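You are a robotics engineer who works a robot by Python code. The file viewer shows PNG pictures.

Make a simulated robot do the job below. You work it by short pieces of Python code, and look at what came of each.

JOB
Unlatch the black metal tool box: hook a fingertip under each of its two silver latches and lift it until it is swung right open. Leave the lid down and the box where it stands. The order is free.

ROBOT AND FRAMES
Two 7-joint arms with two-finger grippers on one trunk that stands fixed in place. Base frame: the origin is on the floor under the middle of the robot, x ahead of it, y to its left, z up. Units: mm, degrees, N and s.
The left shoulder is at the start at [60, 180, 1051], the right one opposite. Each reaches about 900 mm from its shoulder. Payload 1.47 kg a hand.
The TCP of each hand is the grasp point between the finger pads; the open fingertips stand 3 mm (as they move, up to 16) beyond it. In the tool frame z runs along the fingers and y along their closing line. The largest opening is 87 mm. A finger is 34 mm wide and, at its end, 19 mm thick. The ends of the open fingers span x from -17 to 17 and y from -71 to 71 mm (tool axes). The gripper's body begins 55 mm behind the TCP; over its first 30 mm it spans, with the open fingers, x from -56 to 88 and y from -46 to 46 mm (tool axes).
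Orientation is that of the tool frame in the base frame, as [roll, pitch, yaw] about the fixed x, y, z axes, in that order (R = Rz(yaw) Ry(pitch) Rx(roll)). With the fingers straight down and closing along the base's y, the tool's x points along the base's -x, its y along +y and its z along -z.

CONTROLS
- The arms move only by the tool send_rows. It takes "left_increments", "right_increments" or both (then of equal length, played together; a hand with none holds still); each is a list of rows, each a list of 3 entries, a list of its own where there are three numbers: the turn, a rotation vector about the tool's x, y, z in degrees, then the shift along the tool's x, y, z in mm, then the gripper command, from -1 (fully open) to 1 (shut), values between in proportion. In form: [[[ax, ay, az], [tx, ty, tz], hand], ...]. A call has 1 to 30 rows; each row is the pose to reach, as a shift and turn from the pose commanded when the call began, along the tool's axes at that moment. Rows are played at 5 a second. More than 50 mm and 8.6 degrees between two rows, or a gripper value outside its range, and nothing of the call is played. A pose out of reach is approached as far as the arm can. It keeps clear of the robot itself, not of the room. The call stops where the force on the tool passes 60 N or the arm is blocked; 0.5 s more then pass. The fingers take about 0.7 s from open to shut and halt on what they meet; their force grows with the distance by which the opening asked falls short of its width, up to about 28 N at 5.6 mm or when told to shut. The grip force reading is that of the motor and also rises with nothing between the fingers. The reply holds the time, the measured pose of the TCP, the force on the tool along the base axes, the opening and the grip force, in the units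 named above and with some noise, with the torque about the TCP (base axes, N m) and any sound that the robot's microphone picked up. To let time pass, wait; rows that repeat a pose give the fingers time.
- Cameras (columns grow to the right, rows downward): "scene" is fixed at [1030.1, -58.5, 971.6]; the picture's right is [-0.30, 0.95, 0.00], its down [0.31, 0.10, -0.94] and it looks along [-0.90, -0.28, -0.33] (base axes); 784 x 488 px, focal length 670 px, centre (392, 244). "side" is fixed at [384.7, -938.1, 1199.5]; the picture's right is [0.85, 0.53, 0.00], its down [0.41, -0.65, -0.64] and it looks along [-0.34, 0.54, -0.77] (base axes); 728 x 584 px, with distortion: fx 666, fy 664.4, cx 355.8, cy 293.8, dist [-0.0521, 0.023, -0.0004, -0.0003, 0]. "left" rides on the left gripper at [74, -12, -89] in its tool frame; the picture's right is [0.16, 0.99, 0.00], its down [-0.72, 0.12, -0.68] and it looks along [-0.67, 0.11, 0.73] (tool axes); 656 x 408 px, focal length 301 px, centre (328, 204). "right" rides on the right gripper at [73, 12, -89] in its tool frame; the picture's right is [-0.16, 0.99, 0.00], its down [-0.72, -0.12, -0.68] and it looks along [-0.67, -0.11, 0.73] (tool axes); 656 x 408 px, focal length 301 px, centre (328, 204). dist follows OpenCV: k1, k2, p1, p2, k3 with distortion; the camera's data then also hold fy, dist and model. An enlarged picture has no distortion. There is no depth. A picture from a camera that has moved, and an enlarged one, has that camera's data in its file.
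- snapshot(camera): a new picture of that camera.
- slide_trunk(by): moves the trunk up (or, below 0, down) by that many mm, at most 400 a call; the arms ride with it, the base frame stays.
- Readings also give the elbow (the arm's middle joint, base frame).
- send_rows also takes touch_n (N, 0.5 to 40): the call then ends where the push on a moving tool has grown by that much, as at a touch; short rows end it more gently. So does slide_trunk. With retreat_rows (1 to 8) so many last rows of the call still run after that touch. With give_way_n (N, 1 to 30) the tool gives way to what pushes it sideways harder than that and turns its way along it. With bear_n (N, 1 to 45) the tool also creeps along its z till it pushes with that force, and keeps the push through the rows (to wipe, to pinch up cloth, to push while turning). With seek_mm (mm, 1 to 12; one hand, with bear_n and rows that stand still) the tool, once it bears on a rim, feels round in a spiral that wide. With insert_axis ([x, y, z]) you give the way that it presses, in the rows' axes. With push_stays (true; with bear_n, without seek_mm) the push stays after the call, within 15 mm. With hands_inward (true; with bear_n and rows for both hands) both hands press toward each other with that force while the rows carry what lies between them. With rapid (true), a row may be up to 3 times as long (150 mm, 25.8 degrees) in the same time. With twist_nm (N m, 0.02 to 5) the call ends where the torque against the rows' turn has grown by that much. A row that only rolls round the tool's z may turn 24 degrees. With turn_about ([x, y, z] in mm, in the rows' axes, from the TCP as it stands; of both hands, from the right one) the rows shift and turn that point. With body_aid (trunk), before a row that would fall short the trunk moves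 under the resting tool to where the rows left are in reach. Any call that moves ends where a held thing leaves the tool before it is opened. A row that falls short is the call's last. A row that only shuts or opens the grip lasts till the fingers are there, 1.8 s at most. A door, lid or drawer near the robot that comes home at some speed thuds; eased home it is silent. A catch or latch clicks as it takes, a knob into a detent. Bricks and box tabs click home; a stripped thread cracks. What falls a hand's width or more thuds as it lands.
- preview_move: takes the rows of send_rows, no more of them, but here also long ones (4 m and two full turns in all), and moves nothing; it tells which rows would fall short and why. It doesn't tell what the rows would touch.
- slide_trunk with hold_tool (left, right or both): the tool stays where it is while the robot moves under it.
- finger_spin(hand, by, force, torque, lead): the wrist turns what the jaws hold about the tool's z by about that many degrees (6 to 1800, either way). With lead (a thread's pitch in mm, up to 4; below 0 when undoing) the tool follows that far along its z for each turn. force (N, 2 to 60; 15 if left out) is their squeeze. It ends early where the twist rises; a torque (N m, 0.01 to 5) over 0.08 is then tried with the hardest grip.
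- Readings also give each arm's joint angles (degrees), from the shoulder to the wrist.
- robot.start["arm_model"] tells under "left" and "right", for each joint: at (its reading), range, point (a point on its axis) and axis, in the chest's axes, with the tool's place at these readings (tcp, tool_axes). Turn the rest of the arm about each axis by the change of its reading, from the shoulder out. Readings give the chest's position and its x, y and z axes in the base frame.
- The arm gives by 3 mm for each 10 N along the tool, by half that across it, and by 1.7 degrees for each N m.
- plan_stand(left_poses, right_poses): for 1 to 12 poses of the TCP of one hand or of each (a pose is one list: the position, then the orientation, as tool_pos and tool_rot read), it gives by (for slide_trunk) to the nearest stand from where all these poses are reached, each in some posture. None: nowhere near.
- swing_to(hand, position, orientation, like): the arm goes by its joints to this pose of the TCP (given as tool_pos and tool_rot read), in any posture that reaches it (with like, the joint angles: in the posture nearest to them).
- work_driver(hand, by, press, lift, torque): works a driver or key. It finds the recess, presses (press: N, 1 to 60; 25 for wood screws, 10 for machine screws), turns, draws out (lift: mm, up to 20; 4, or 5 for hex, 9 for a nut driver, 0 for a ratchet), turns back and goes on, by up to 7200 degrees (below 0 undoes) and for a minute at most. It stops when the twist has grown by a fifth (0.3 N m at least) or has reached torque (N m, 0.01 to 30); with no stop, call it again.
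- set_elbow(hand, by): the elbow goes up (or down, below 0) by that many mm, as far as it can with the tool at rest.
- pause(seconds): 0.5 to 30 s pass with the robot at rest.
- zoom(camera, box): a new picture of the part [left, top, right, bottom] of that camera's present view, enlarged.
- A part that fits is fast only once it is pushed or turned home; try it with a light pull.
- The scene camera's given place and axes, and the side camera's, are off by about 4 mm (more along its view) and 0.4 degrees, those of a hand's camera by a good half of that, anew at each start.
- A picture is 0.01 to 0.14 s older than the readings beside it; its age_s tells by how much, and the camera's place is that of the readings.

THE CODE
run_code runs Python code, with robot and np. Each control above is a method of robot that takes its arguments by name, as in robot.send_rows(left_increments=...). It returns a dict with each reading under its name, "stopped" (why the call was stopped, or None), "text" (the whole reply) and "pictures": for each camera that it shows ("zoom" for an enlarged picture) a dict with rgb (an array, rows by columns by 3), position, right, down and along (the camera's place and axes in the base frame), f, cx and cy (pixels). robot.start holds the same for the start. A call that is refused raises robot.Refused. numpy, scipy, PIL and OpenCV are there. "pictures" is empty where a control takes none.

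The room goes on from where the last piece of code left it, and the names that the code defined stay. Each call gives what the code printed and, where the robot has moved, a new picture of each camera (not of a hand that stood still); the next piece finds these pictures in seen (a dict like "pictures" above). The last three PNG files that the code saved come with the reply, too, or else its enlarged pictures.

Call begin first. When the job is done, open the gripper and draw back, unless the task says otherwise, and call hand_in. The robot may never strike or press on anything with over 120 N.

Request:
begin()

```text
The code runs in /workdir/runs/start0.
t: 0.0
left_tool_pos: [465.0, -9.5, 726.3]
left_tool_rot: [180.0, 0.0, -180.0]
left_wrist_force: [-0.3, 0.4, -0.3]
left_torque: [0.0, 0.0, 0.02]
left_grip_width: 86.9
left_finger_force: 0.1
left_joint angles: [-36.3, 65.1, -21.3, 109.5, 4.4, 16.0, 21.2]
left_elbow: [345.4, 41.9, 1230.8]
right_tool_pos: [67.7, -582.6, 742.2]
right_tool_rot: [180.0, -0.1, -179.9]
right_wrist_force: [0.2, -0.5, -0.2]
right_torque: [0.0, -0.03, -0.01]
right_grip_width: 86.9
right_finger_force: 0.1
right_joint angles: [90.6, 29.6, 2.1, 119.4, -7.4, 11.0, -82.0]
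right_elbow: [59.2, -479.5, 1259.1]
trunk travel left (down, up): [-50.0, 180.0]
chest position: [31.0, -0.0, 1050.7]
chest axes: [[1.0, 0.0, 0.0], [0.0, 1.0, 0.0], [0.0, 0.0, 1.0]]
at 0 s; pictures: scene, right, left, side
```

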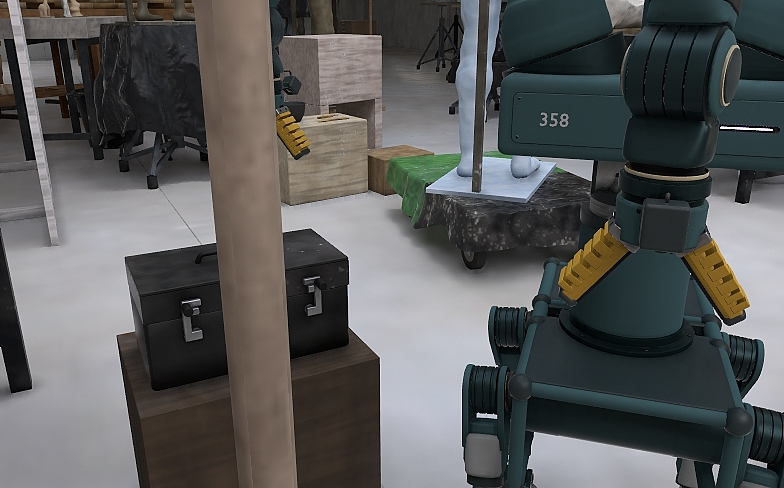

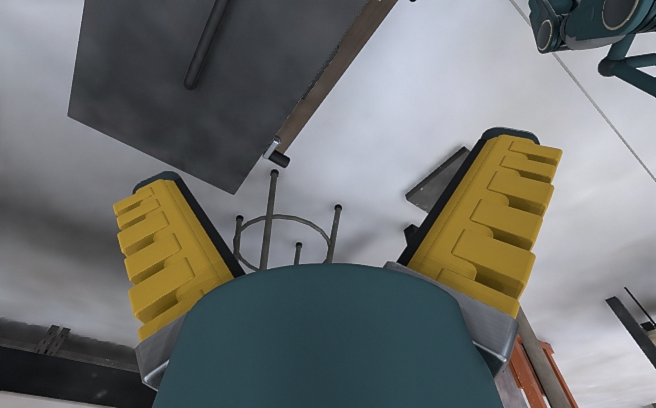

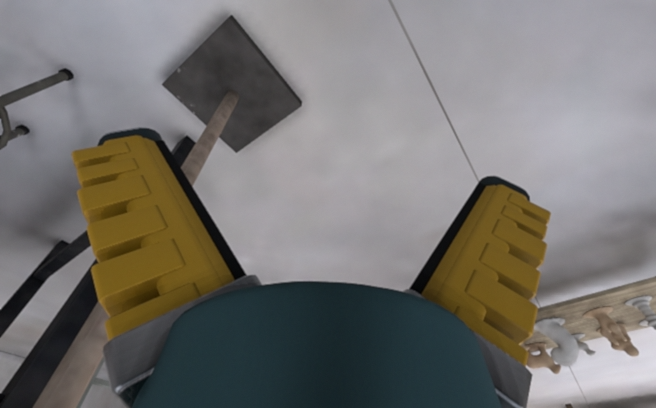

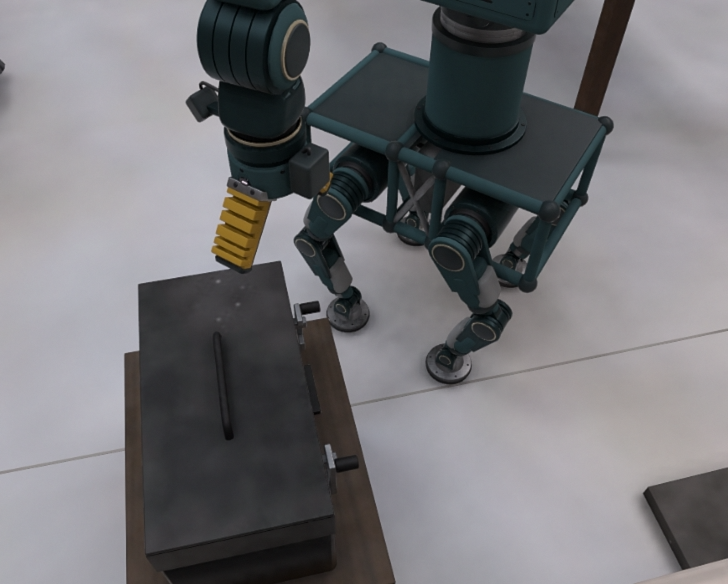

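```python
import json
print(robot.start.keys())
for k,v in robot.start['pictures'].items():
    print(k,{a:(b if a!='rgb' else b.shape) for a,b in v.items()})
print(robot.start['arm_model'])
from PIL import Image
def save(p,name):
    Image.fromarray(np.asarray(p['rgb']).astype(np.uint8)).save(name)
z1=robot.zoom(camera='scene',box=[150,270,240,360]); 
z2=robot.zoom(camera='scene',box=[270,250,360,340]); 
z3=robot.zoom(camera='side',box=[260,270,400,500]); 
for i,z in enumerate([z1,z2,z3]):
    p=z['pictures']['zoom']; print({a:(b if a!='rgb' else b.shape) for a,b in p.items()}); save(p,f'z{i}.png')
```

```text
dict_keys(['stopped', 'text', 't', 'left_tool_pos', 'left_tool_rot', 'left_wrist_force', 'left_torque', 'left_grip_width', 'left_finger_force', 'left_joint angles', 'left_elbow', 'right_tool_pos', 'right_tool_rot', 'right_wrist_force', 'right_torque', 'right_grip_width', 'right_finger_force', 'right_joint angles', 'right_elbow', 'trunk travel left (down, up)', 'chest position', 'chest axes', 'pictures', 'arm_model'])
scene {'position': array([1030.1,  -58.5,  971.6]), 'right': array([-0.2993,  0.9542,  0.    ]), 'down': array([ 0.3138,  0.0984, -0.9444]), 'along': array([-0.9011, -0.2827, -0.3288]), 'f': 670.4, 'cx': 392.0, 'cy': 244.0, 'age_s': 0.085, 'rgb': (488, 784, 3)}
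right {'position': array([  -5.3, -569.4,  831.4]), 'right': array([ 0.1588,  0.9873, -0.0015]), 'down': array([ 0.7237, -0.1154,  0.6804]), 'along': array([ 0.6715, -0.1092, -0.7329]), 'f': 301.3, 'cx': 328.0, 'cy': 204.0, 'age_s': 0.112, 'rgb': (408, 656, 3)}
left {'position': array([390.4, -21.6, 816.1]), 'right': array([-0.1563,  0.9877, -0.    ]), 'down': array([0.7243, 0.1147, 0.6798]), 'along': array([ 0.6714,  0.1062, -0.7334]), 'f': 301.3, 'cx': 328.0, 'cy': 204.0, 'age_s': 0.108, 'rgb': (408, 656, 3)}
side {'position': array([ 384.7, -938.1, 1199.5]), 'right': array([0.8464, 0.5325, 0.    ]), 'down': array([ 0.4081, -0.6488, -0.6423]), 'along': array([-0.342 ,  0.5437, -0.7665]), 'f': 666.0, 'cx': 355.8, 'cy': 293.8, 'fy': 664.4, 'dist': array([-0.0521,  0.023 , -0.0004, -0.0003,  0.    ]), 'model': 'radial', 'age_s': 0.078, 'rgb': (584, 728, 3)}
{'left': {'at': [-36.33, 65.09, -21.3, 109.49, 4.38, 16.0, 21.17], 'range': [[-129.0, 129.0], [-84.0, 118.0], [-147.0, 147.0], [2.0, 147.0], [-164.0, 164.0], [-115.0, 115.0], [-172.0, 172.0]], 'point': [[30.0, 122.9, -155.6], [30.0, 179.7, 0.0], [109.8, 140.3, 63.3], [315.9, 39.8, 180.5], [376.1, 13.4, 87.5], [434.8, -9.3, -132.2], [434.8, -9.3, -202.2]], 'axis': [[0.0, 0.3429, 0.9394], [0.5924, 0.7568, -0.2763], [-0.7308, 0.3603, -0.5798], [0.4287, 0.9032, 0.0211], [-0.257, 0.0996, 0.9613], [0.3612, 0.9325, 0.0], [0.0, 0.0, 1.0]], 'slides': [False, False, False, False, False, False, False], 'tcp': [434.8, -9.3, -324.6], 'tool_axes': [[-1.0, 0.0001, 0.0], [0.0001, 1.0, 0.0], [0.0, 0.0, -1.0]]}, 'right': {'at': [90.63, 29.58, 2.12, 119.42, -7.36, 11.05, -81.99], 'range': [[-129.0, 129.0], [-84.0, 118.0], [-147.0, 147.0], [2.0, 147.0], [-164.0, 164.0], [-115.0, 115.0], [-172.0, 172.0]], 'point': [[30.0, -122.9, -155.6],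 [30.0, -179.7, 0.0], [29.4, -262.9, 70.7], [29.1, -481.3, 207.2], [32.3, -538.6, 108.8], [38.4, -581.9, -115.5], [38.4, -581.9, -185.5]], 'axis': [[0.0, 0.3429, -0.9394], [1.0, -0.0103, -0.0037], [-0.0054, -0.7619, 0.6477], [0.9996, 0.0137, 0.0245], [0.0266, -0.1897, -0.9815], [0.9903, 0.1393, -0.0001], [-0.0001, 0.0, -1.0]], 'slides': [False, False, False, False, False, False, False], 'tcp': [38.3, -581.9, -307.9], 'tool_axes': [[-1.0, 0.0, 0.0001], [0.0, 1.0, 0.0], [-0.0001, 0.0, -1.0]]}}
{'position': array([1030.1,  -58.5,  971.6]), 'right': array([-0.2993,  0.9542,  0.    ]), 'down': array([ 0.3138,  0.0984, -0.9444]), 'along': array([-0.9011, -0.2827, -0.3288]), 'f': 3635.0, 'cx': 1460.2, 'cy': -141.0, 'age_s': 0.085, 'rgb': (488, 784, 3)}
{'position': array([1030.1,  -58.5,  971.6]), 'right': array([-0.2993,  0.9542,  0.    ]), 'down': array([ 0.3138,  0.0984, -0.9444]), 'along': array([-0.9011, -0.2827, -0.3288]), 'f': 3635.0, 'cx': 809.5, 'cy': -32.5, 'age_s': 0.085, 'rgb': (488, 784, 3)}
{'position': array([ 384.7, -938.1, 1199.5]), 'right': array([0.8464, 0.5325, 0.    ]), 'down': array([ 0.4081, -0.6488, -0.6423]), 'along': array([-0.342 ,  0.5437, -0.7665]), 'f': 1669.5, 'cx': 429.0, 'cy': 59.7, 'age_s': 0.078, 'rgb': (581, 728, 3)}
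at 0 s; pictures: z0.png, z1.png, z2.png
```

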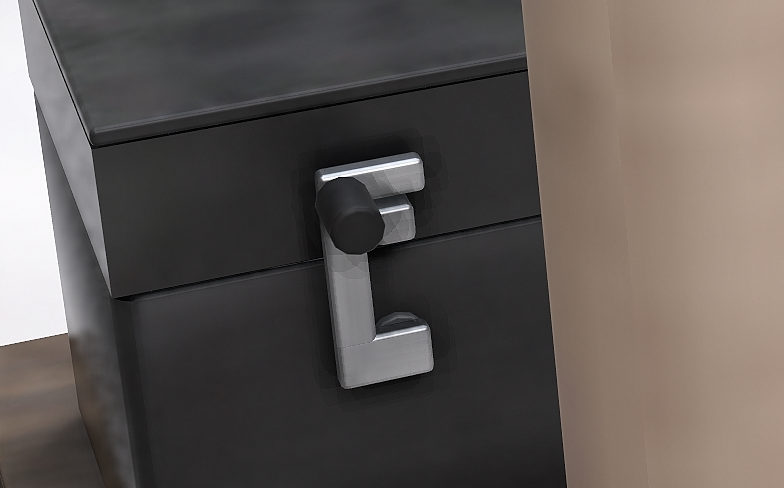

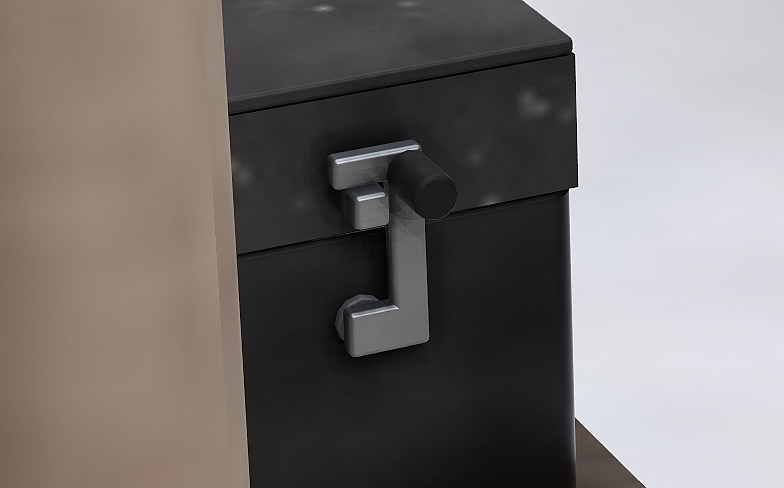

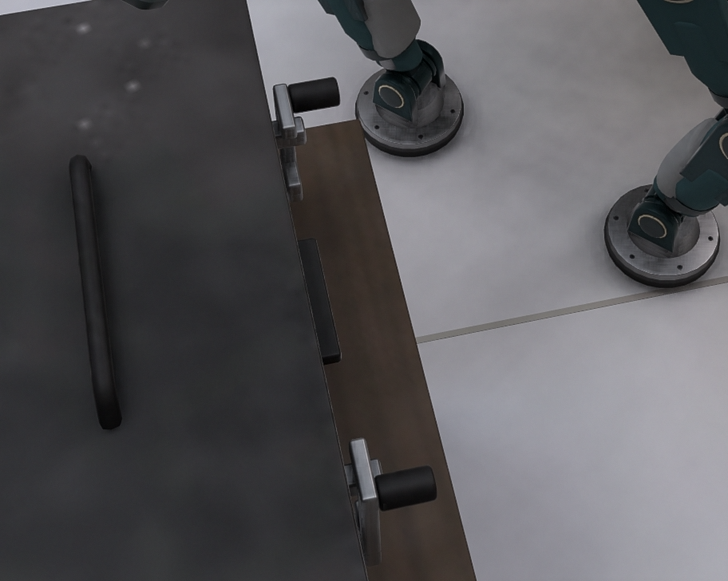

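```python
import cv2
from scipy.spatial.transform import Rotation as Rot
np.set_printoptions(precision=2,suppress=True)
def ray(p,u,v):
    x=(u-p['cx'])/p['f']; y=(v-p['cy'])/p.get('fy',p['f'])
    if 'dist' in p:
        K=np.array([[p['f'],0,p['cx']],[0,p['fy'],p['cy']],[0,0,1]])
        x,y=cv2.undistortPoints(np.array([[[u,v]]],float),K,np.array(p['dist']))[0,0]
    d=np.array(p['right'])*x+np.array(p['down'])*y+np.array(p['along'])
    return np.array(p['position'],float),d/np.linalg.norm(d)
def tri(*obs):
    A=np.zeros((3,3));b=np.zeros(3);rs=[ray(*o) for o in obs]
    for o,d in rs:
        M=np.eye(3)-np.outer(d,d);A+=M;b+=M@o
    X=np.linalg.solve(A,b)
    return X,[float(np.linalg.norm(np.cross(X-o,d))) for o,d in rs]
def proj(p,X):
    d=np.array(X)-p['position']; z=d@p['along']
    x=d@p['right']/z;y=d@p['down']/z
    if 'dist' in p:
        k=p['dist'];r2=x*x+y*y;s=1+k[0]*r2+k[1]*r2*r2
        x,y=x*s+2*k[2]*x*y+k[3]*(r2+2*x*x),y*s+k[2]*(r2+2*y*y)+2*k[3]*x*y
    return np.array([p['cx']+p['f']*x,p['cy']+p.get('fy',p['f'])*y])
Z0,Z1,Z2=[z['pictures']['zoom'] for z in (z1,z2,z3)]
S=robot.start['pictures']
print('knobA',tri((Z0,357,229),(Z2,433,483)))
print('knobB',tri((Z1,436,197),(Z2,337,92)))
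print('lid corner A front',tri((S['scene'],139,295),(S['side'],333,517)))
print('lid corner B front',tri((S['scene'],348,258),(S['side'],281,262)))
print('lid corner A back',tri((S['scene'],125,257),(S['side'],146,555)))
print('lid corner B back',tri((S['scene'],311,229),(S['side'],138,285)))
print('lid corner front A right cam',tri((S['scene'],139,295),(S['side'],333,517),(S['right'],235,194)))
z4=robot.zoom(camera='side',box=[300,420,390,510]); 
z5=robot.zoom(camera='side',box=[270,280,360,370]); 
z6=robot.zoom(camera='right',box=[230,110,320,200]); 
for i,z in enumerate([z4,z5,z6]):
    p=z['pictures']['zoom']; save(p,f'z{i}.png')
```

```text
knobA (array([ 208.5 , -656.58,  519.78]), [4.1459353031309725, 4.145935303131036])
knobB (array([  47.9 , -494.9 ,  518.83]), [4.843984794070683, 4.843984794070753])
lid corner A front (array([ 226.53, -731.83,  547.12]), [4.465133865157264, 4.465133865157286])
lid corner B front (array([ -24.97, -476.18,  546.88]), [5.051809977397661, 5.0518099773975145])
lid corner A back (array([  94.73, -861.27,  549.67]), [5.002783807811237, 5.002783807811446])
lid corner B back (array([-159.37, -608.63,  547.26]), [5.449592335316061, 5.449592335316059])
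lid corner front A right cam (array([ 225.34, -729.99,  544.01]), [5.091957133342843, 5.332902258093324, 4.09418587259201])
at 0 s; pictures: z0.png, z1.png, z2.png
```

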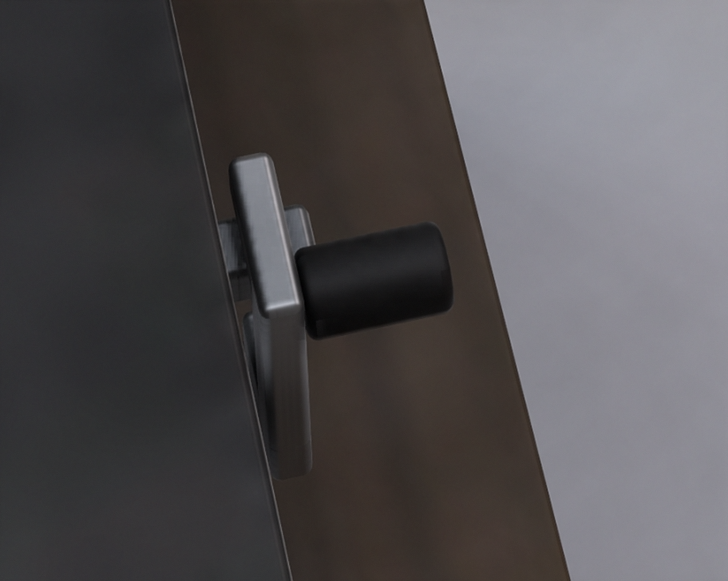

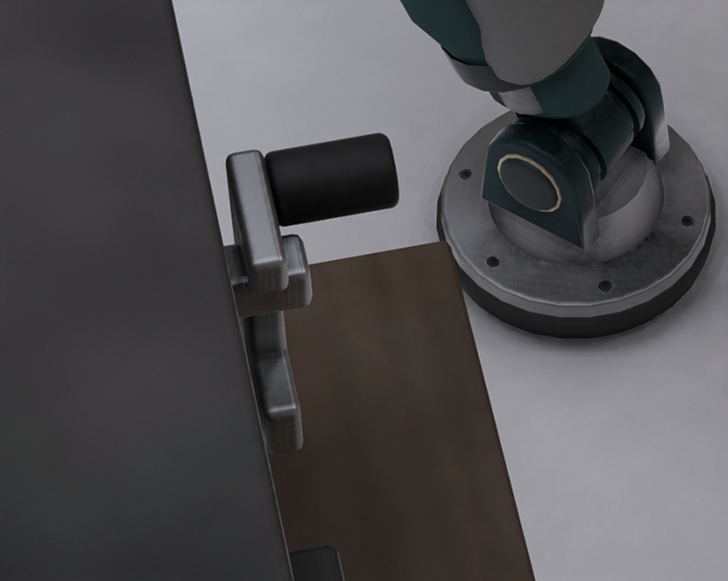

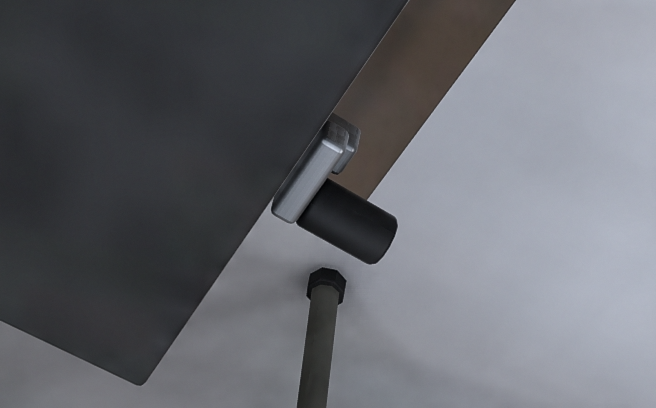

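```python
def onz(p,u,v,z):
    o,d=ray(p,u,v); return o+d*(z-o[2])/d[2]
print('post base',onz(S['left'],232,95,15))
for uv in [(232,15),(302,102),(237,152),(163,82)]: print(onz(S['left'],*uv,15))
print('plate corner side',onz(S['side'],645,490,15))
print('platform FR corner',tri((S['scene'],520,385),(S['side'],549,211)))
print('platform FL corner',tri((S['scene'],738,420),(S['side'],606,124)))
print('foot',onz(S['side'],449,365,10),onz(S['side'],349,315,10))
print('block corner',tri((S['scene'],380,358),(S['side'],328,319)))
# post line
for v in (0,200,480):
    uu=np.interp(v,[0,480],[233,267])
    o,d=ray(S['scene'],uu,v)
    for x in (700,650,600,550): print(v,x,o+d*(x-o[0])/d[0])
```

```text
post base [ 766.01 -226.1    15.  ]
[ 574.72 -215.31   15.  ]
[755.96 -36.45  15.  ]
[ 949.38 -221.14   15.  ]
[ 758.69 -403.73   15.  ]
plate corner side [ 573.48 -216.84   15.  ]
platform FR corner (array([ 232.09, -132.28,  495.8 ]), [4.154875396679345, 4.154875396679439])
platform FL corner (array([236.05, 132.65, 498.22]), [2.7720609093632556, 2.7720609093632373])
foot [ 129.11 -156.89   10.  ] [-125.59 -155.84   10.  ]
block corner (array([  -1.07, -409.46,  367.04]), [5.9135460560542885, 5.9135460560543205])
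0 700 [ 700.   -248.95  976.82]
0 650 [ 650.   -277.8   977.61]
0 600 [ 600.   -306.64  978.4 ]
0 550 [ 550.   -335.49  979.19]
200 700 [ 700.   -249.27  868.83]
200 650 [ 650.   -278.17  853.27]
200 600 [ 600.   -307.07  837.7 ]
200 550 [ 550.   -335.96  822.13]
480 700 [ 700.   -249.86  674.55]
480 650 [ 650.   -278.84  629.56]
480 600 [ 600.   -307.83  584.56]
480 550 [ 550.   -336.81  539.57]
at 0 s; pictures: none, as the robot has not moved
```

```python
n=np.array([0.713,0.701,0]);n/=np.linalg.norm(n)
up=np.array([0,0,1.]); u=np.cross(up,n)   # u: from latch A (far) toward latch B (near)
print(n,u)
last=robot.start
def Rm(rpy): return Rot.from_euler('xyz',rpy,degrees=True).as_matrix()
def rpy(R): return Rot.from_matrix(R).as_euler('xyz',degrees=True)
def cur(h='right'): return np.array(last[h+'_tool_pos'],float),Rm(last[h+'_tool_rot'])
def show(r,h='right'):
    print('t',r['t'],'stop',r['stopped'],'pos',r[h+'_tool_pos'],'rot',r[h+'_tool_rot'],'F',r[h+'_wrist_force'],'T',r[h+'_torque'],'w',r[h+'_grip_width'],'J',r[h+'_joint angles'],'el',r[h+'_elbow'])
def rows_to(P,R,g,step=35,astep=7,P0=None,R0=None):
    if P0 is None: P0,R0=cur()
    d=R0.T@(np.array(P)-P0); rv=Rot.from_matrix(R0.T@R).as_rotvec(degrees=True)
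    k=int(max(1,np.ceil(np.linalg.norm(d)/step),np.ceil(np.linalg.norm(rv)/astep)))
    return [[(rv*i/k).tolist(),(d*i/k).tolist(),g] for i in range(1,k+1)]
def go(P,R,g,step=35,astep=7,**kw):
    global last
    rows=rows_to(P,R,g,step,astep)
    assert len(rows)<=30,len(rows)
    last=robot.send_rows(right_increments=rows,**kw); show(last); return last
def toolR(tilt,roll=0):
    # tilt 0: fingers down, 90: fingers horizontal into the box face; camera on the outer/upper side
    t=np.radians(tilt); z=-up*np.cos(t)-n*np.sin(t); x=n*np.cos(t)-up*np.sin(t)
    return np.column_stack([x,np.cross(z,x),z])@Rot.from_euler('z',roll,degrees=True).as_matrix()
C=np.array([100.5,-604,0])
P1=C+n*130+up*700
print(rpy(toolR(0)))
rows=rows_to(P1,toolR(0),-1)
print(robot.preview_move(right_increments=rows)['text'])
for tilt in (0,20,40,60,90):
  for s in (-113,113):
    P=C+n*30+u*s+up*519
    print(tilt,s,robot.plan_stand(right_poses=[list(P)+list(rpy(toolR(tilt)))])['text'])
```

```text
[0.71 0.7  0.  ] [-0.7   0.71  0.  ]
[180.     0.    44.51]
every row is in reach
0 -113 by: 0.0
0 113 by: 0.0
20 -113 by: 0.0
20 113 by: 0.0
40 -113 by: 0.0
40 113 by: 0.0
60 -113 by: 0.0
60 113 by: 0.0
solution.py:74: UserWarning: Gimbal lock detected. Setting third angle to zero since it is not possible to uniquely determine all angles.
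90 -113 by: None
90 113 by: 0.0
at 0 s; pictures: scene, side
```

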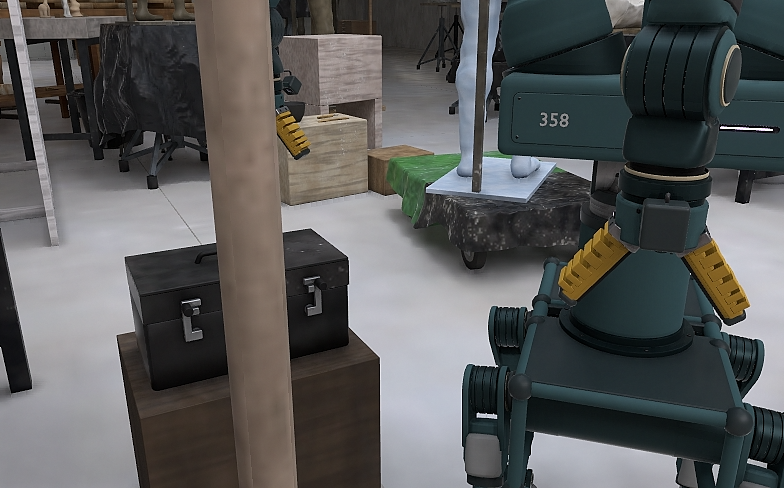

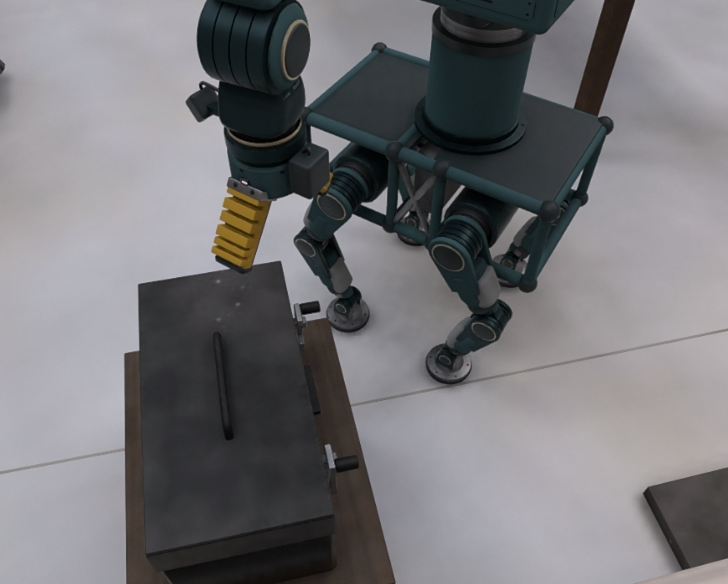

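```python
go(P1,toolR(0),-1)
P2=C+n*110+up*540
print(robot.preview_move(right_increments=rows_to(P2,toolR(40),-1))['text'])
go(P2,toolR(40),-1,step=25,astep=5)
```

```text
t 4.4 stop None pos [195.9, -513.3, 701.3] rot [179.9, -0.1, 44.6] F [0.1, -0.7, 0.4] T [-0.03, -0.01, 0.01] w 86.9 J [58.7, 37.0, -13.0, 124.7, 61.4, 0.6, 6.3] el [182.0, -475.7, 1231.7]
every row is in reach
t 6.7 stop None pos [177.3, -525.9, 538.2] rot [-179.8, 40.2, 44.2] F [-0.8, -0.3, -0.9] T [0.02, 0.03, 0.01] w 86.9 J [54.6, 72.0, -7.0, 103.5, 69.2, -47.7, 14.9] el [260.2, -484.8, 1020.5]
at 7 s; pictures: scene, right, side
```

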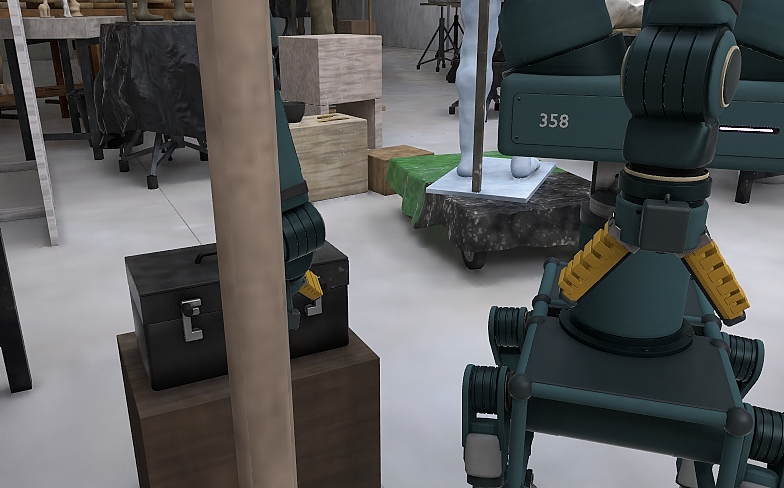

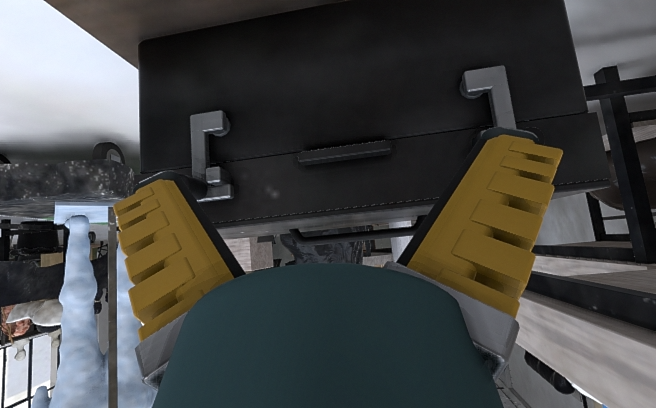

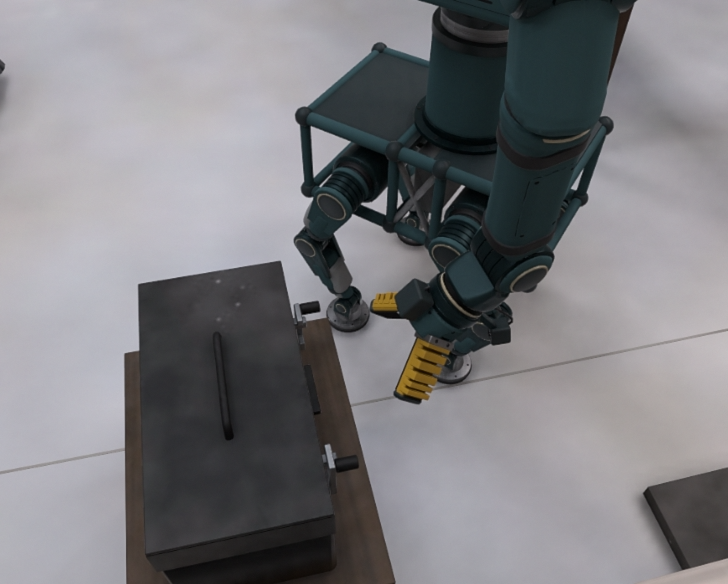

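```python
V={}
V['mid']=seen['right']
def saveflip(p,name):
    Image.fromarray(np.asarray(p['rgb']).astype(np.uint8)[::-1,::-1]).save(name)
go(C+n*70+u*100+up*530,toolR(35),-1,step=25)
robot.pause(seconds=0.5)
V['B1']=robot.snapshot(camera='right')['pictures']['right']
c=proj(V['B1'],C+n*10+u*105+up*500);print(c)
V['B1z']=robot.zoom(camera='right',box=[int(c[0]-110),int(c[1]-70),int(c[0]+110),int(c[1]+70)])['pictures']['zoom']
save(V['B1z'],'B1z.png')
go(C+n*70-u*100+up*530,toolR(35),-1,step=25)
robot.pause(seconds=0.5)
V['A1']=robot.snapshot(camera='right')['pictures']['right']
c=proj(V['A1'],C+n*10-u*105+up*500);print(c)
V['A1z']=robot.zoom(camera='right',box=[int(c[0]-110),int(c[1]-70),int(c[0]+110),int(c[1]+70)])['pictures']['zoom']
save(V['A1z'],'A1z.png')
save(V['B1'],'B1.png')
```

```text
t 8.0 stop None pos [79.0, -483.6, 531.7] rot [179.6, 34.9, 44.4] F [-0.2, 0.4, -0.1] T [0.02, 0.0, -0.03] w 86.9 J [64.7, 73.5, -9.0, 114.7, 43.9, -49.7, 33.9] el [207.2, -508.9, 1007.2]
[326.61 165.28]
t 10.8 stop None pos [221.9, -625.2, 528.5] rot [-179.8, 34.8, 44.7] F [1.1, 0.2, -0.6] T [0.01, 0.0, -0.02] w 86.9 J [56.7, 73.6, -9.4, 82.7, 87.3, -35.3, -12.4] el [252.8, -488.9, 1013.9]
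[344.26 169.38]
at 11 s; pictures: scene, right, side, B1z.png, A1z.png, B1.png
```

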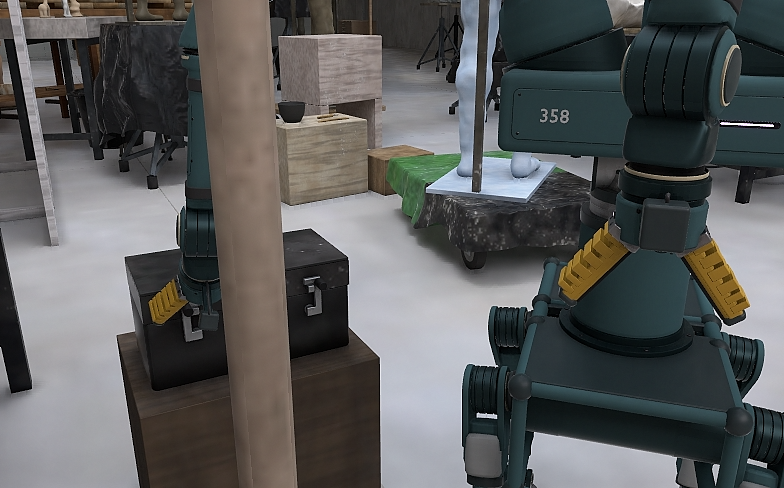

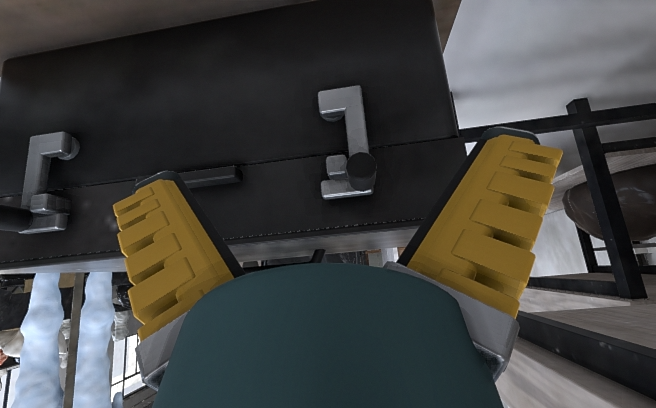

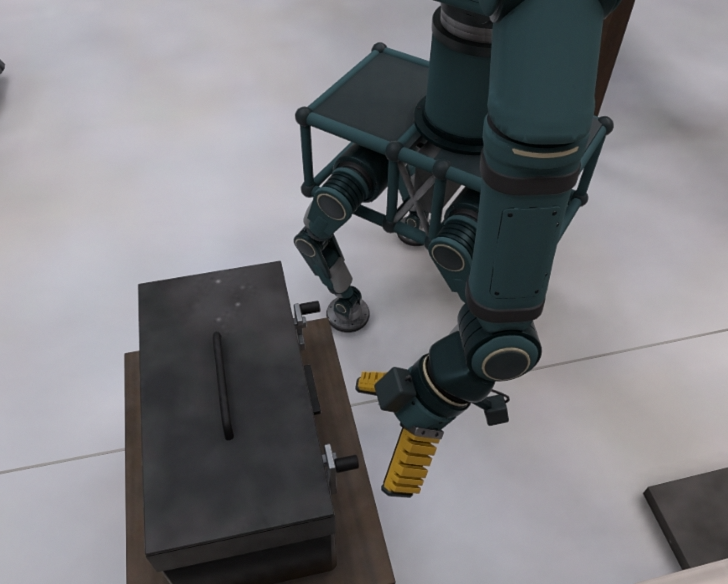

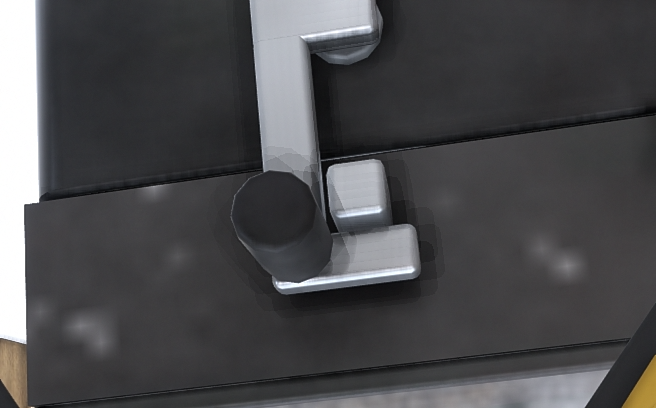

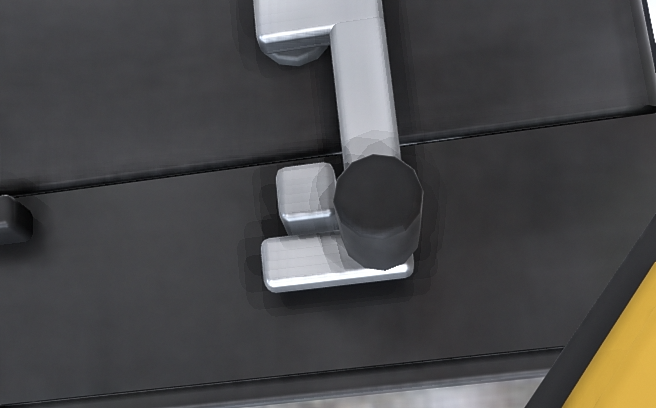

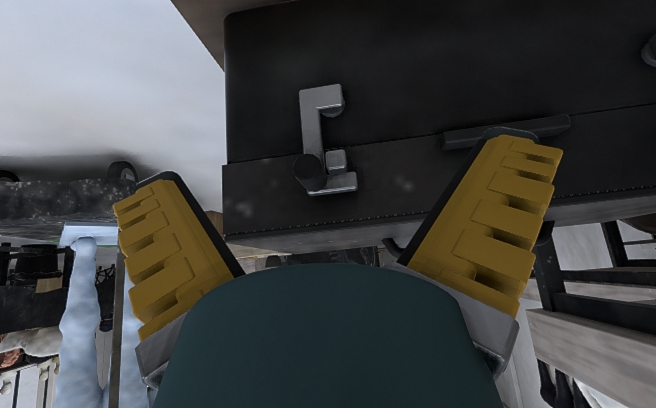

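```python
def B(X): X=np.array(X)-C; return np.array([X@u,X@n,X[2]])
def W(s,d,z): return C+u*s+n*d+up*z
def look(name,s,z=485,half=(110,70)):
    p=robot.snapshot(camera='right')['pictures']['right']
    c=proj(p,W(s,12,z))
    x0=int(np.clip(c[0]-half[0],0,656-2*half[0]));y0=int(np.clip(c[1]-half[1],0,408-2*half[1]))
    V[name]=robot.zoom(camera='right',box=[x0,y0,x0+2*half[0],y0+2*half[1]])['pictures']['zoom']
    save(V[name],name+'.png')
look('A2',-105)
go(W(-40,75,530),toolR(35),-1,step=25); robot.pause(seconds=0.5)
look('A3',-105)
go(W(-150,75,560),toolR(25),-1,step=25); robot.pause(seconds=0.5)
look('A4',-105)
```

```text
t 12.3 stop None pos [181.2, -582.1, 530.7] rot [179.9, 34.9, 44.7] F [0.1, 0.0, 0.5] T [-0.04, 0.0, -0.02] w 86.9 J [56.0, 71.7, -11.6, 95.1, 72.1, -35.3, 6.3] el [251.3, -491.8, 1028.8]
t 14.1 stop None pos [259.5, -658.2, 560.2] rot [-179.9, 25.6, 44.3] F [-0.5, -0.6, 0.0] T [-0.03, 0.01, 0.0] w 86.9 J [61.9, 67.9, -1.5, 78.6, 100.9, -32.6, -33.7] el [226.2, -506.0, 1043.9]
at 15 s; pictures: scene, right, side, A2.png, A3.png, A4.png
```

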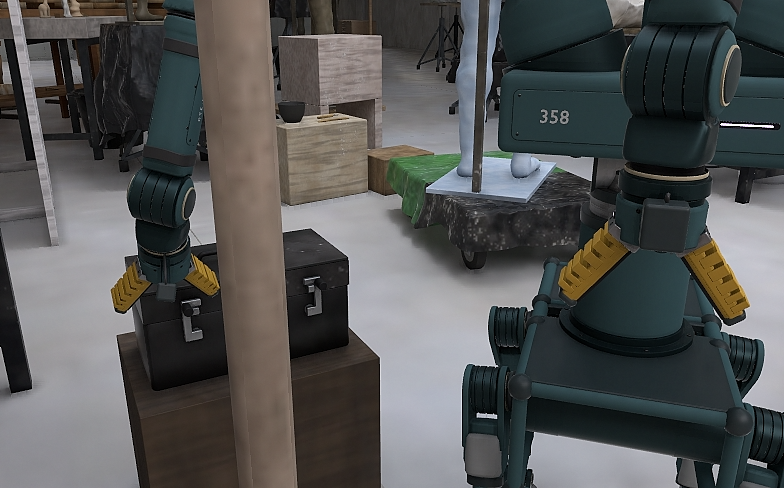

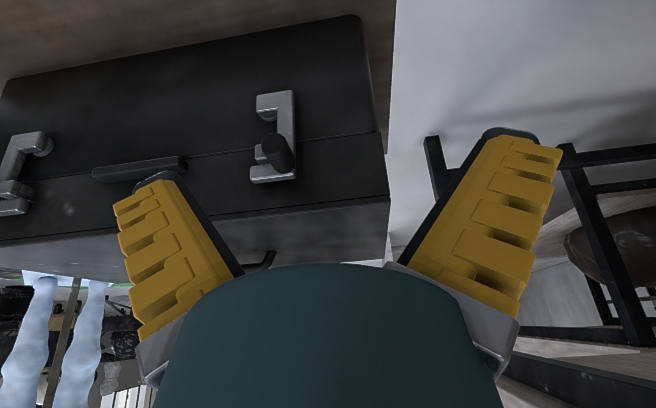

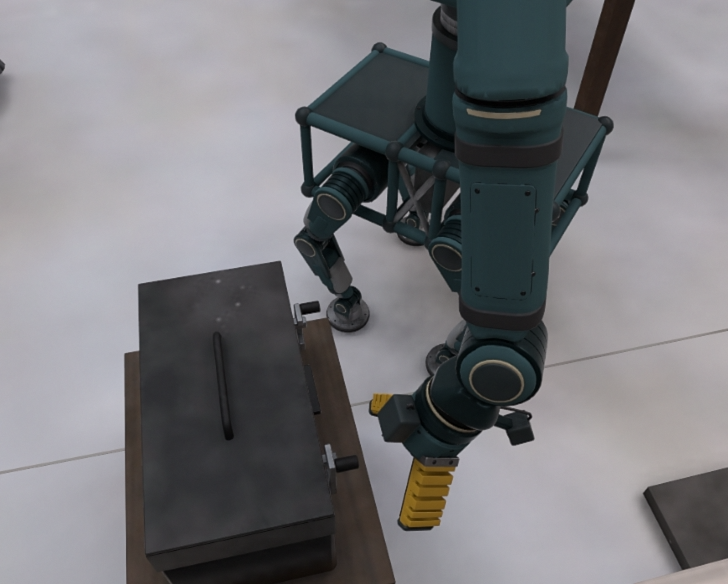

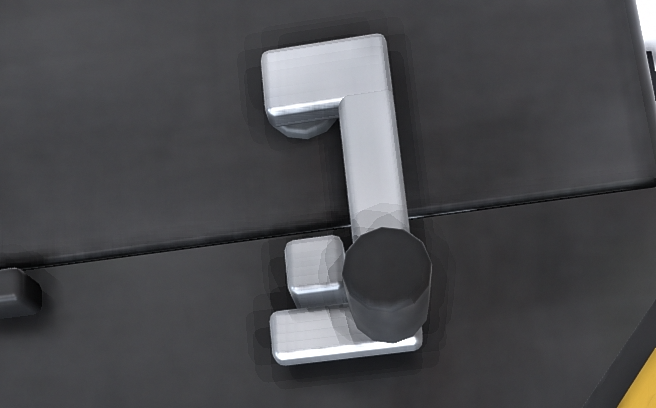

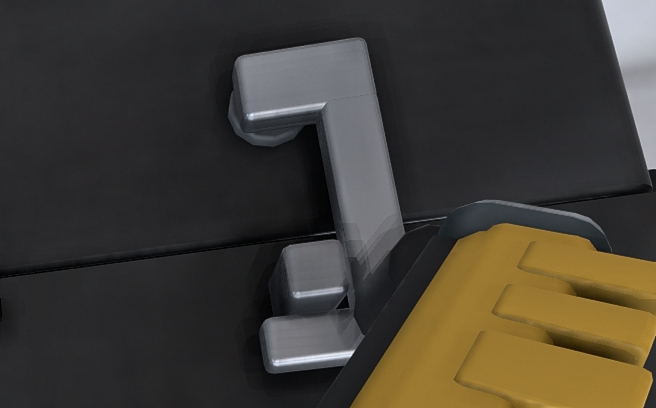

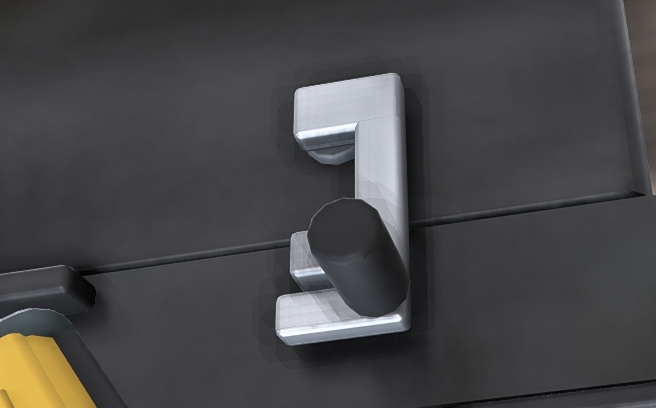

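```python
def T(name,*obs):
    X,e=tri(*[(V[k],a,b) for k,a,b in obs]); print(name,B(X),np.round(e,1)); return B(X)
T('bottom outer corner',('A2',385,36),('A3',365,39),('A4',398,74))
T('bottom inner corner',('A2',263,53),('A3',236,57),('A4',296,90))
T('inner crook',('A2',342,99),('A3',326,103),('A4',358,122))
T('top arm tip lower',('A2',273,313),('A3',263,320),('A4',277,297))
T('top arm tip upper',('A2',276,356),('A3',270,364),('A4',280,334))
T('knob end',('A2',387,269),('A4',345,232),('A1z',379,196))
T('lid corner low',('A2',655,185),('A3',650,190),('A4',640,196))
V['A1f']=V['A1']; V['A4f']=seen['right']
T('lid corner low A',('A1',458,137),('A4f',381,133))
T('B bottom outer',('B1',300,90),('A1',30,136),('mid',191,115))
T('B bottom inner',('B1',341,84),('A1',65,131),('mid',222,111))
T('B top tip',('B1',357,173),('A1',60,213),('mid',230,184))
print(B(tri((V['B1z'],273,210),(Z1,436,197))[0]), B(tri((V['A2'],387,269),(Z0,357,229))[0]))
def onface(p,a,b,d):
    o,r=ray(p,a,b); t=(d-(o-C)@n)/(r@n); return B(o+t*r)
```

```text
bottom outer corner [-120.92    6.63  444.54] [0.2 0.5 0.3]
bottom inner corner [-93.4    5.94 443.64] [0.2 0.4 0.2]
inner crook [-110.16    7.06  458.45] [0.3 0.6 0.5]
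top arm tip lower [-90.12   5.96 504.86] [0.5 0.8 0.4]
top arm tip upper [-90.21   4.43 513.92] [0.4 0.8 0.4]
knob end [-114.91   32.06  506.99] [0.1 0.  0.1]
lid corner low [-177.42   -7.17  482.29] [1.3 0.8 0.8]
lid corner low A [-182.8   -15.94  477.94] [0.7 0.7]
B bottom outer [117.74   8.78 445.5 ] [0.3 0.7 0.6]
B bottom inner [ 91.18   7.82 445.45] [0.6 1.1 1.4]
B top tip [ 88.03   7.9  505.85] [1.  1.2 1.1]
[111.96  51.82 521.02] [-111.7    36.61  514.21]
at 15 s; pictures: none, as the robot has not moved
```

```python
go(W(-115,90,530),toolR(50),0.2,step=20,astep=5)
robot.pause(seconds=0.5)
def pose(s,d,z,tilt,roll): return list(W(s,d,z))+list(rpy(toolR(tilt,roll)))
for tilt in (50,60,70,80):
    for sg in (-1,1):
        ps=[]
        for th in (0,45,90,130):
            ph=np.radians(14.6+th)
            ps.append(pose(sg*(100.5+57.4*np.sin(ph)),30,451.5+57.4*np.cos(ph),tilt,sg*th*0.8))
        print(tilt,sg,robot.plan_stand(right_poses=ps)['text'])
print(toolR(50,30).T@up, toolR(50,30).T@u)
z=robot.zoom(camera='side',box=[300,360,520,540]); save(z['pictures']['zoom'],'z0.png')
```

```text
t 16.0 stop None pos [244.4, -621.9, 530.5] rot [-180.0, 49.4, 44.7] F [0.4, 0.7, 0.6] T [0.01, -0.02, 0.0] w 36.5 J [49.2, 80.3, -12.8, 75.6, 93.3, -49.5, -11.7] el [291.8, -452.5, 980.2]
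50 -1 by: None
50 1 by: 0.0
60 -1 by: None
60 1 by: 0.0
70 -1 by: None
70 1 by: 0.0
80 -1 by: None
80 1 by: 0.0
[-0.66  0.38 -0.64] [-0.5  -0.87  0.  ]
at 17 s; pictures: scene, right, side, z0.png
```

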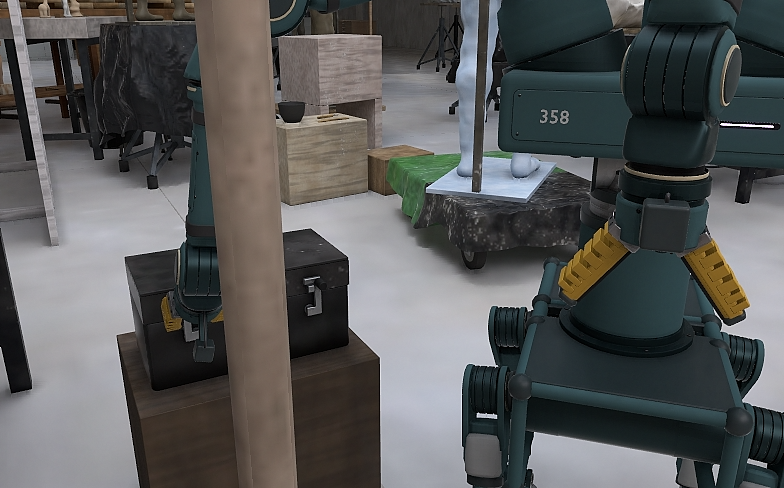

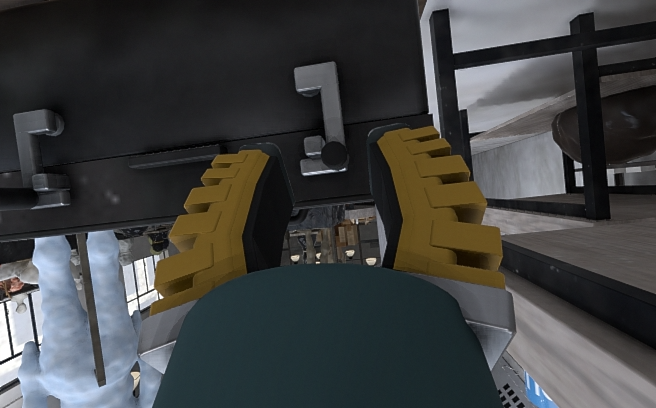

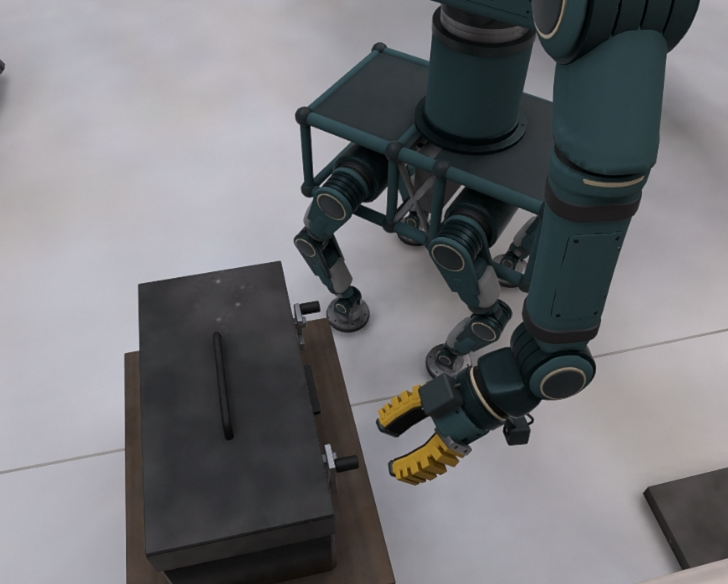

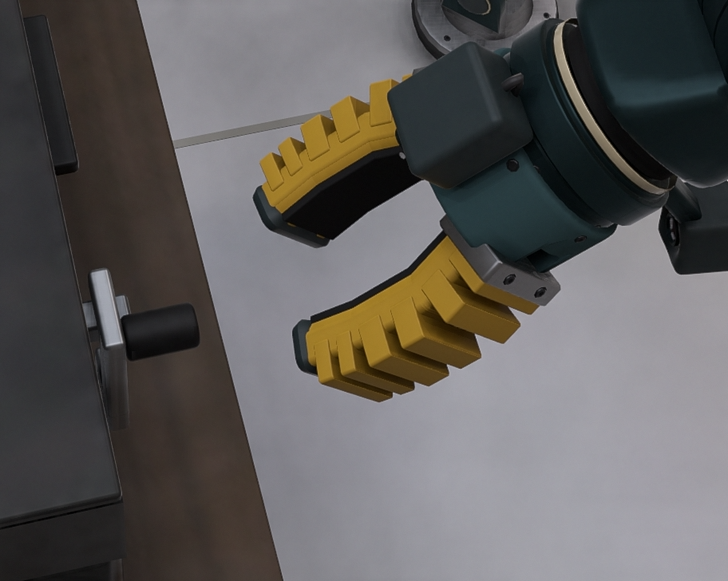

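```python
for tilt in (35,45,55,65):
    out=[]
    for th in (0,45,75,90,110,130,160):
        ph=np.radians(14.6+th); sg=-1
        o=[]
        for rl in (0,0.7):
            t=robot.plan_stand(right_poses=[pose(sg*(100.5+57.4*np.sin(ph)),30,451.5+57.4*np.cos(ph),tilt,sg*th*rl)])['text']
            o.append(t.replace('by: ',''))
        out.append((th,o))
    print(tilt,out)
print(last['trunk travel left (down, up)'],last['chest position'])
```

```text
35 [(0, ['0.0', '0.0']), (45, ['0.0', '0.0']), (75, ['None', 'None']), (90, ['None', 'None']), (110, ['None', 'None']), (130, ['None', 'None']), (160, ['None', 'None'])]
45 [(0, ['0.0', '0.0']), (45, ['0.0', '0.0']), (75, ['None', 'None']), (90, ['None', 'None']), (110, ['None', 'None']), (130, ['None', 'None']), (160, ['None', 'None'])]
55 [(0, ['0.0', '0.0']), (45, ['None', 'None']), (75, ['None', 'None']), (90, ['None', 'None']), (110, ['None', 'None']), (130, ['None', 'None']), (160, ['None', 'None'])]
65 [(0, ['0.0', '0.0']), (45, ['None', 'None']), (75, ['None', 'None']), (90, ['None', 'None']), (110, ['None', 'None']), (130, ['None', 'None']), (160, ['None', 'None'])]
[-55.0, 175.0] [29.4, 0.2, 1054.1]
at 17 s; pictures: scene, side
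```

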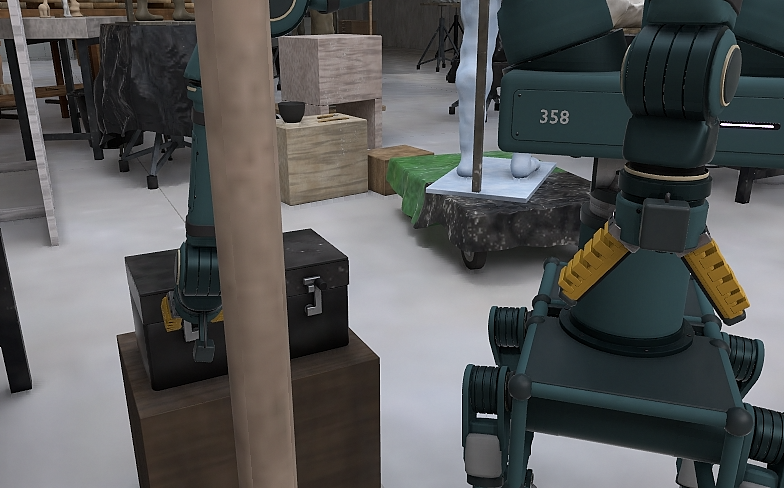

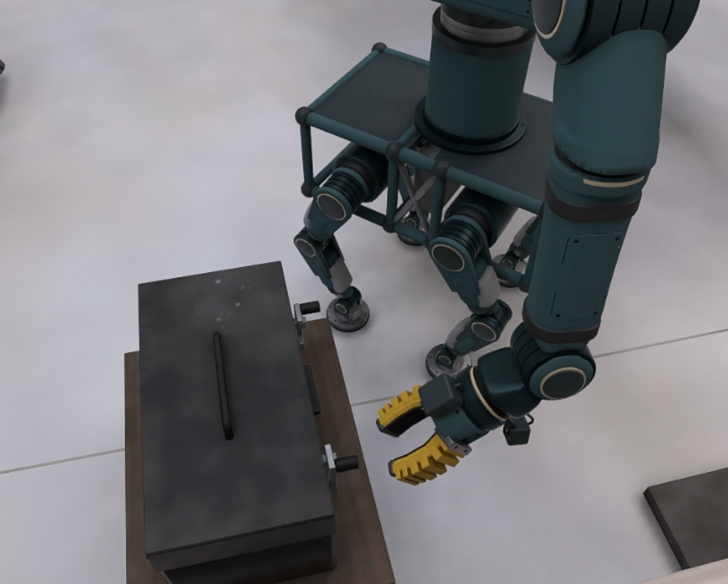

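```python
last=robot.slide_trunk(by=-50,hold_tool='right'); show(last); print(last['trunk travel left (down, up)'],last['chest position'],last['left_tool_pos'])
def relrows(poses,g,P0=None,R0=None):
    if P0 is None: P0,R0=cur()
    return [[Rot.from_matrix(R0.T@R).as_rotvec(degrees=True).tolist(),(R0.T@(P-P0)).tolist(),g] for P,R in poses]
for tilt in (40,50,60,70):
  for rl in (0,0.7):
    ps=[]
    for th in range(0,181,15):
        ph=np.radians(14.6+th); sg=-1
        ps.append((W(sg*(100.5+57.4*np.sin(ph)),35,451.5+57.4*np.cos(ph)),toolR(tilt,sg*th*rl)))
    print(tilt,rl,robot.preview_move(right_increments=relrows(ps,0.2))['text'])
```

```text
t 18.0 stop None pos [244.0, -621.5, 530.1] rot [-179.8, 49.3, 44.7] F [-0.2, -0.1, -0.3] T [-0.01, 0.02, 0.02] w 36.5 J [47.4, 72.8, -13.4, 84.5, 92.5, -49.3, -10.2] el [295.6, -456.7, 983.5]
[-5.0, 225.0] [29.1, -0.8, 1007.4] [464.6, -10.2, 675.7]
40 0 every row is in reach
40 0.7 every row is in reach
50 0 every row is in reach
50 0.7 every row is in reach
60 0 every row is in reach
60 0.7 every row is in reach
70 0 right hand would fall short: row 8, 9, 10, 11 (row 8: the arm is stretched; short by 12.0 mm and 0.0 degrees; another posture of the arm reaches the last pose; with body_aid the robot looks for a place from which the rows are in reach)
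70 0.7 right hand would fall short: row 8, 9, 10, 11 (row 8: the arm is stretched; short by 11.0 mm and 7.0 degrees; another posture of the arm reaches the last pose; with body_aid the robot looks for a place from which the rows are in reach)
at 18 s; pictures: scene, left, side
```

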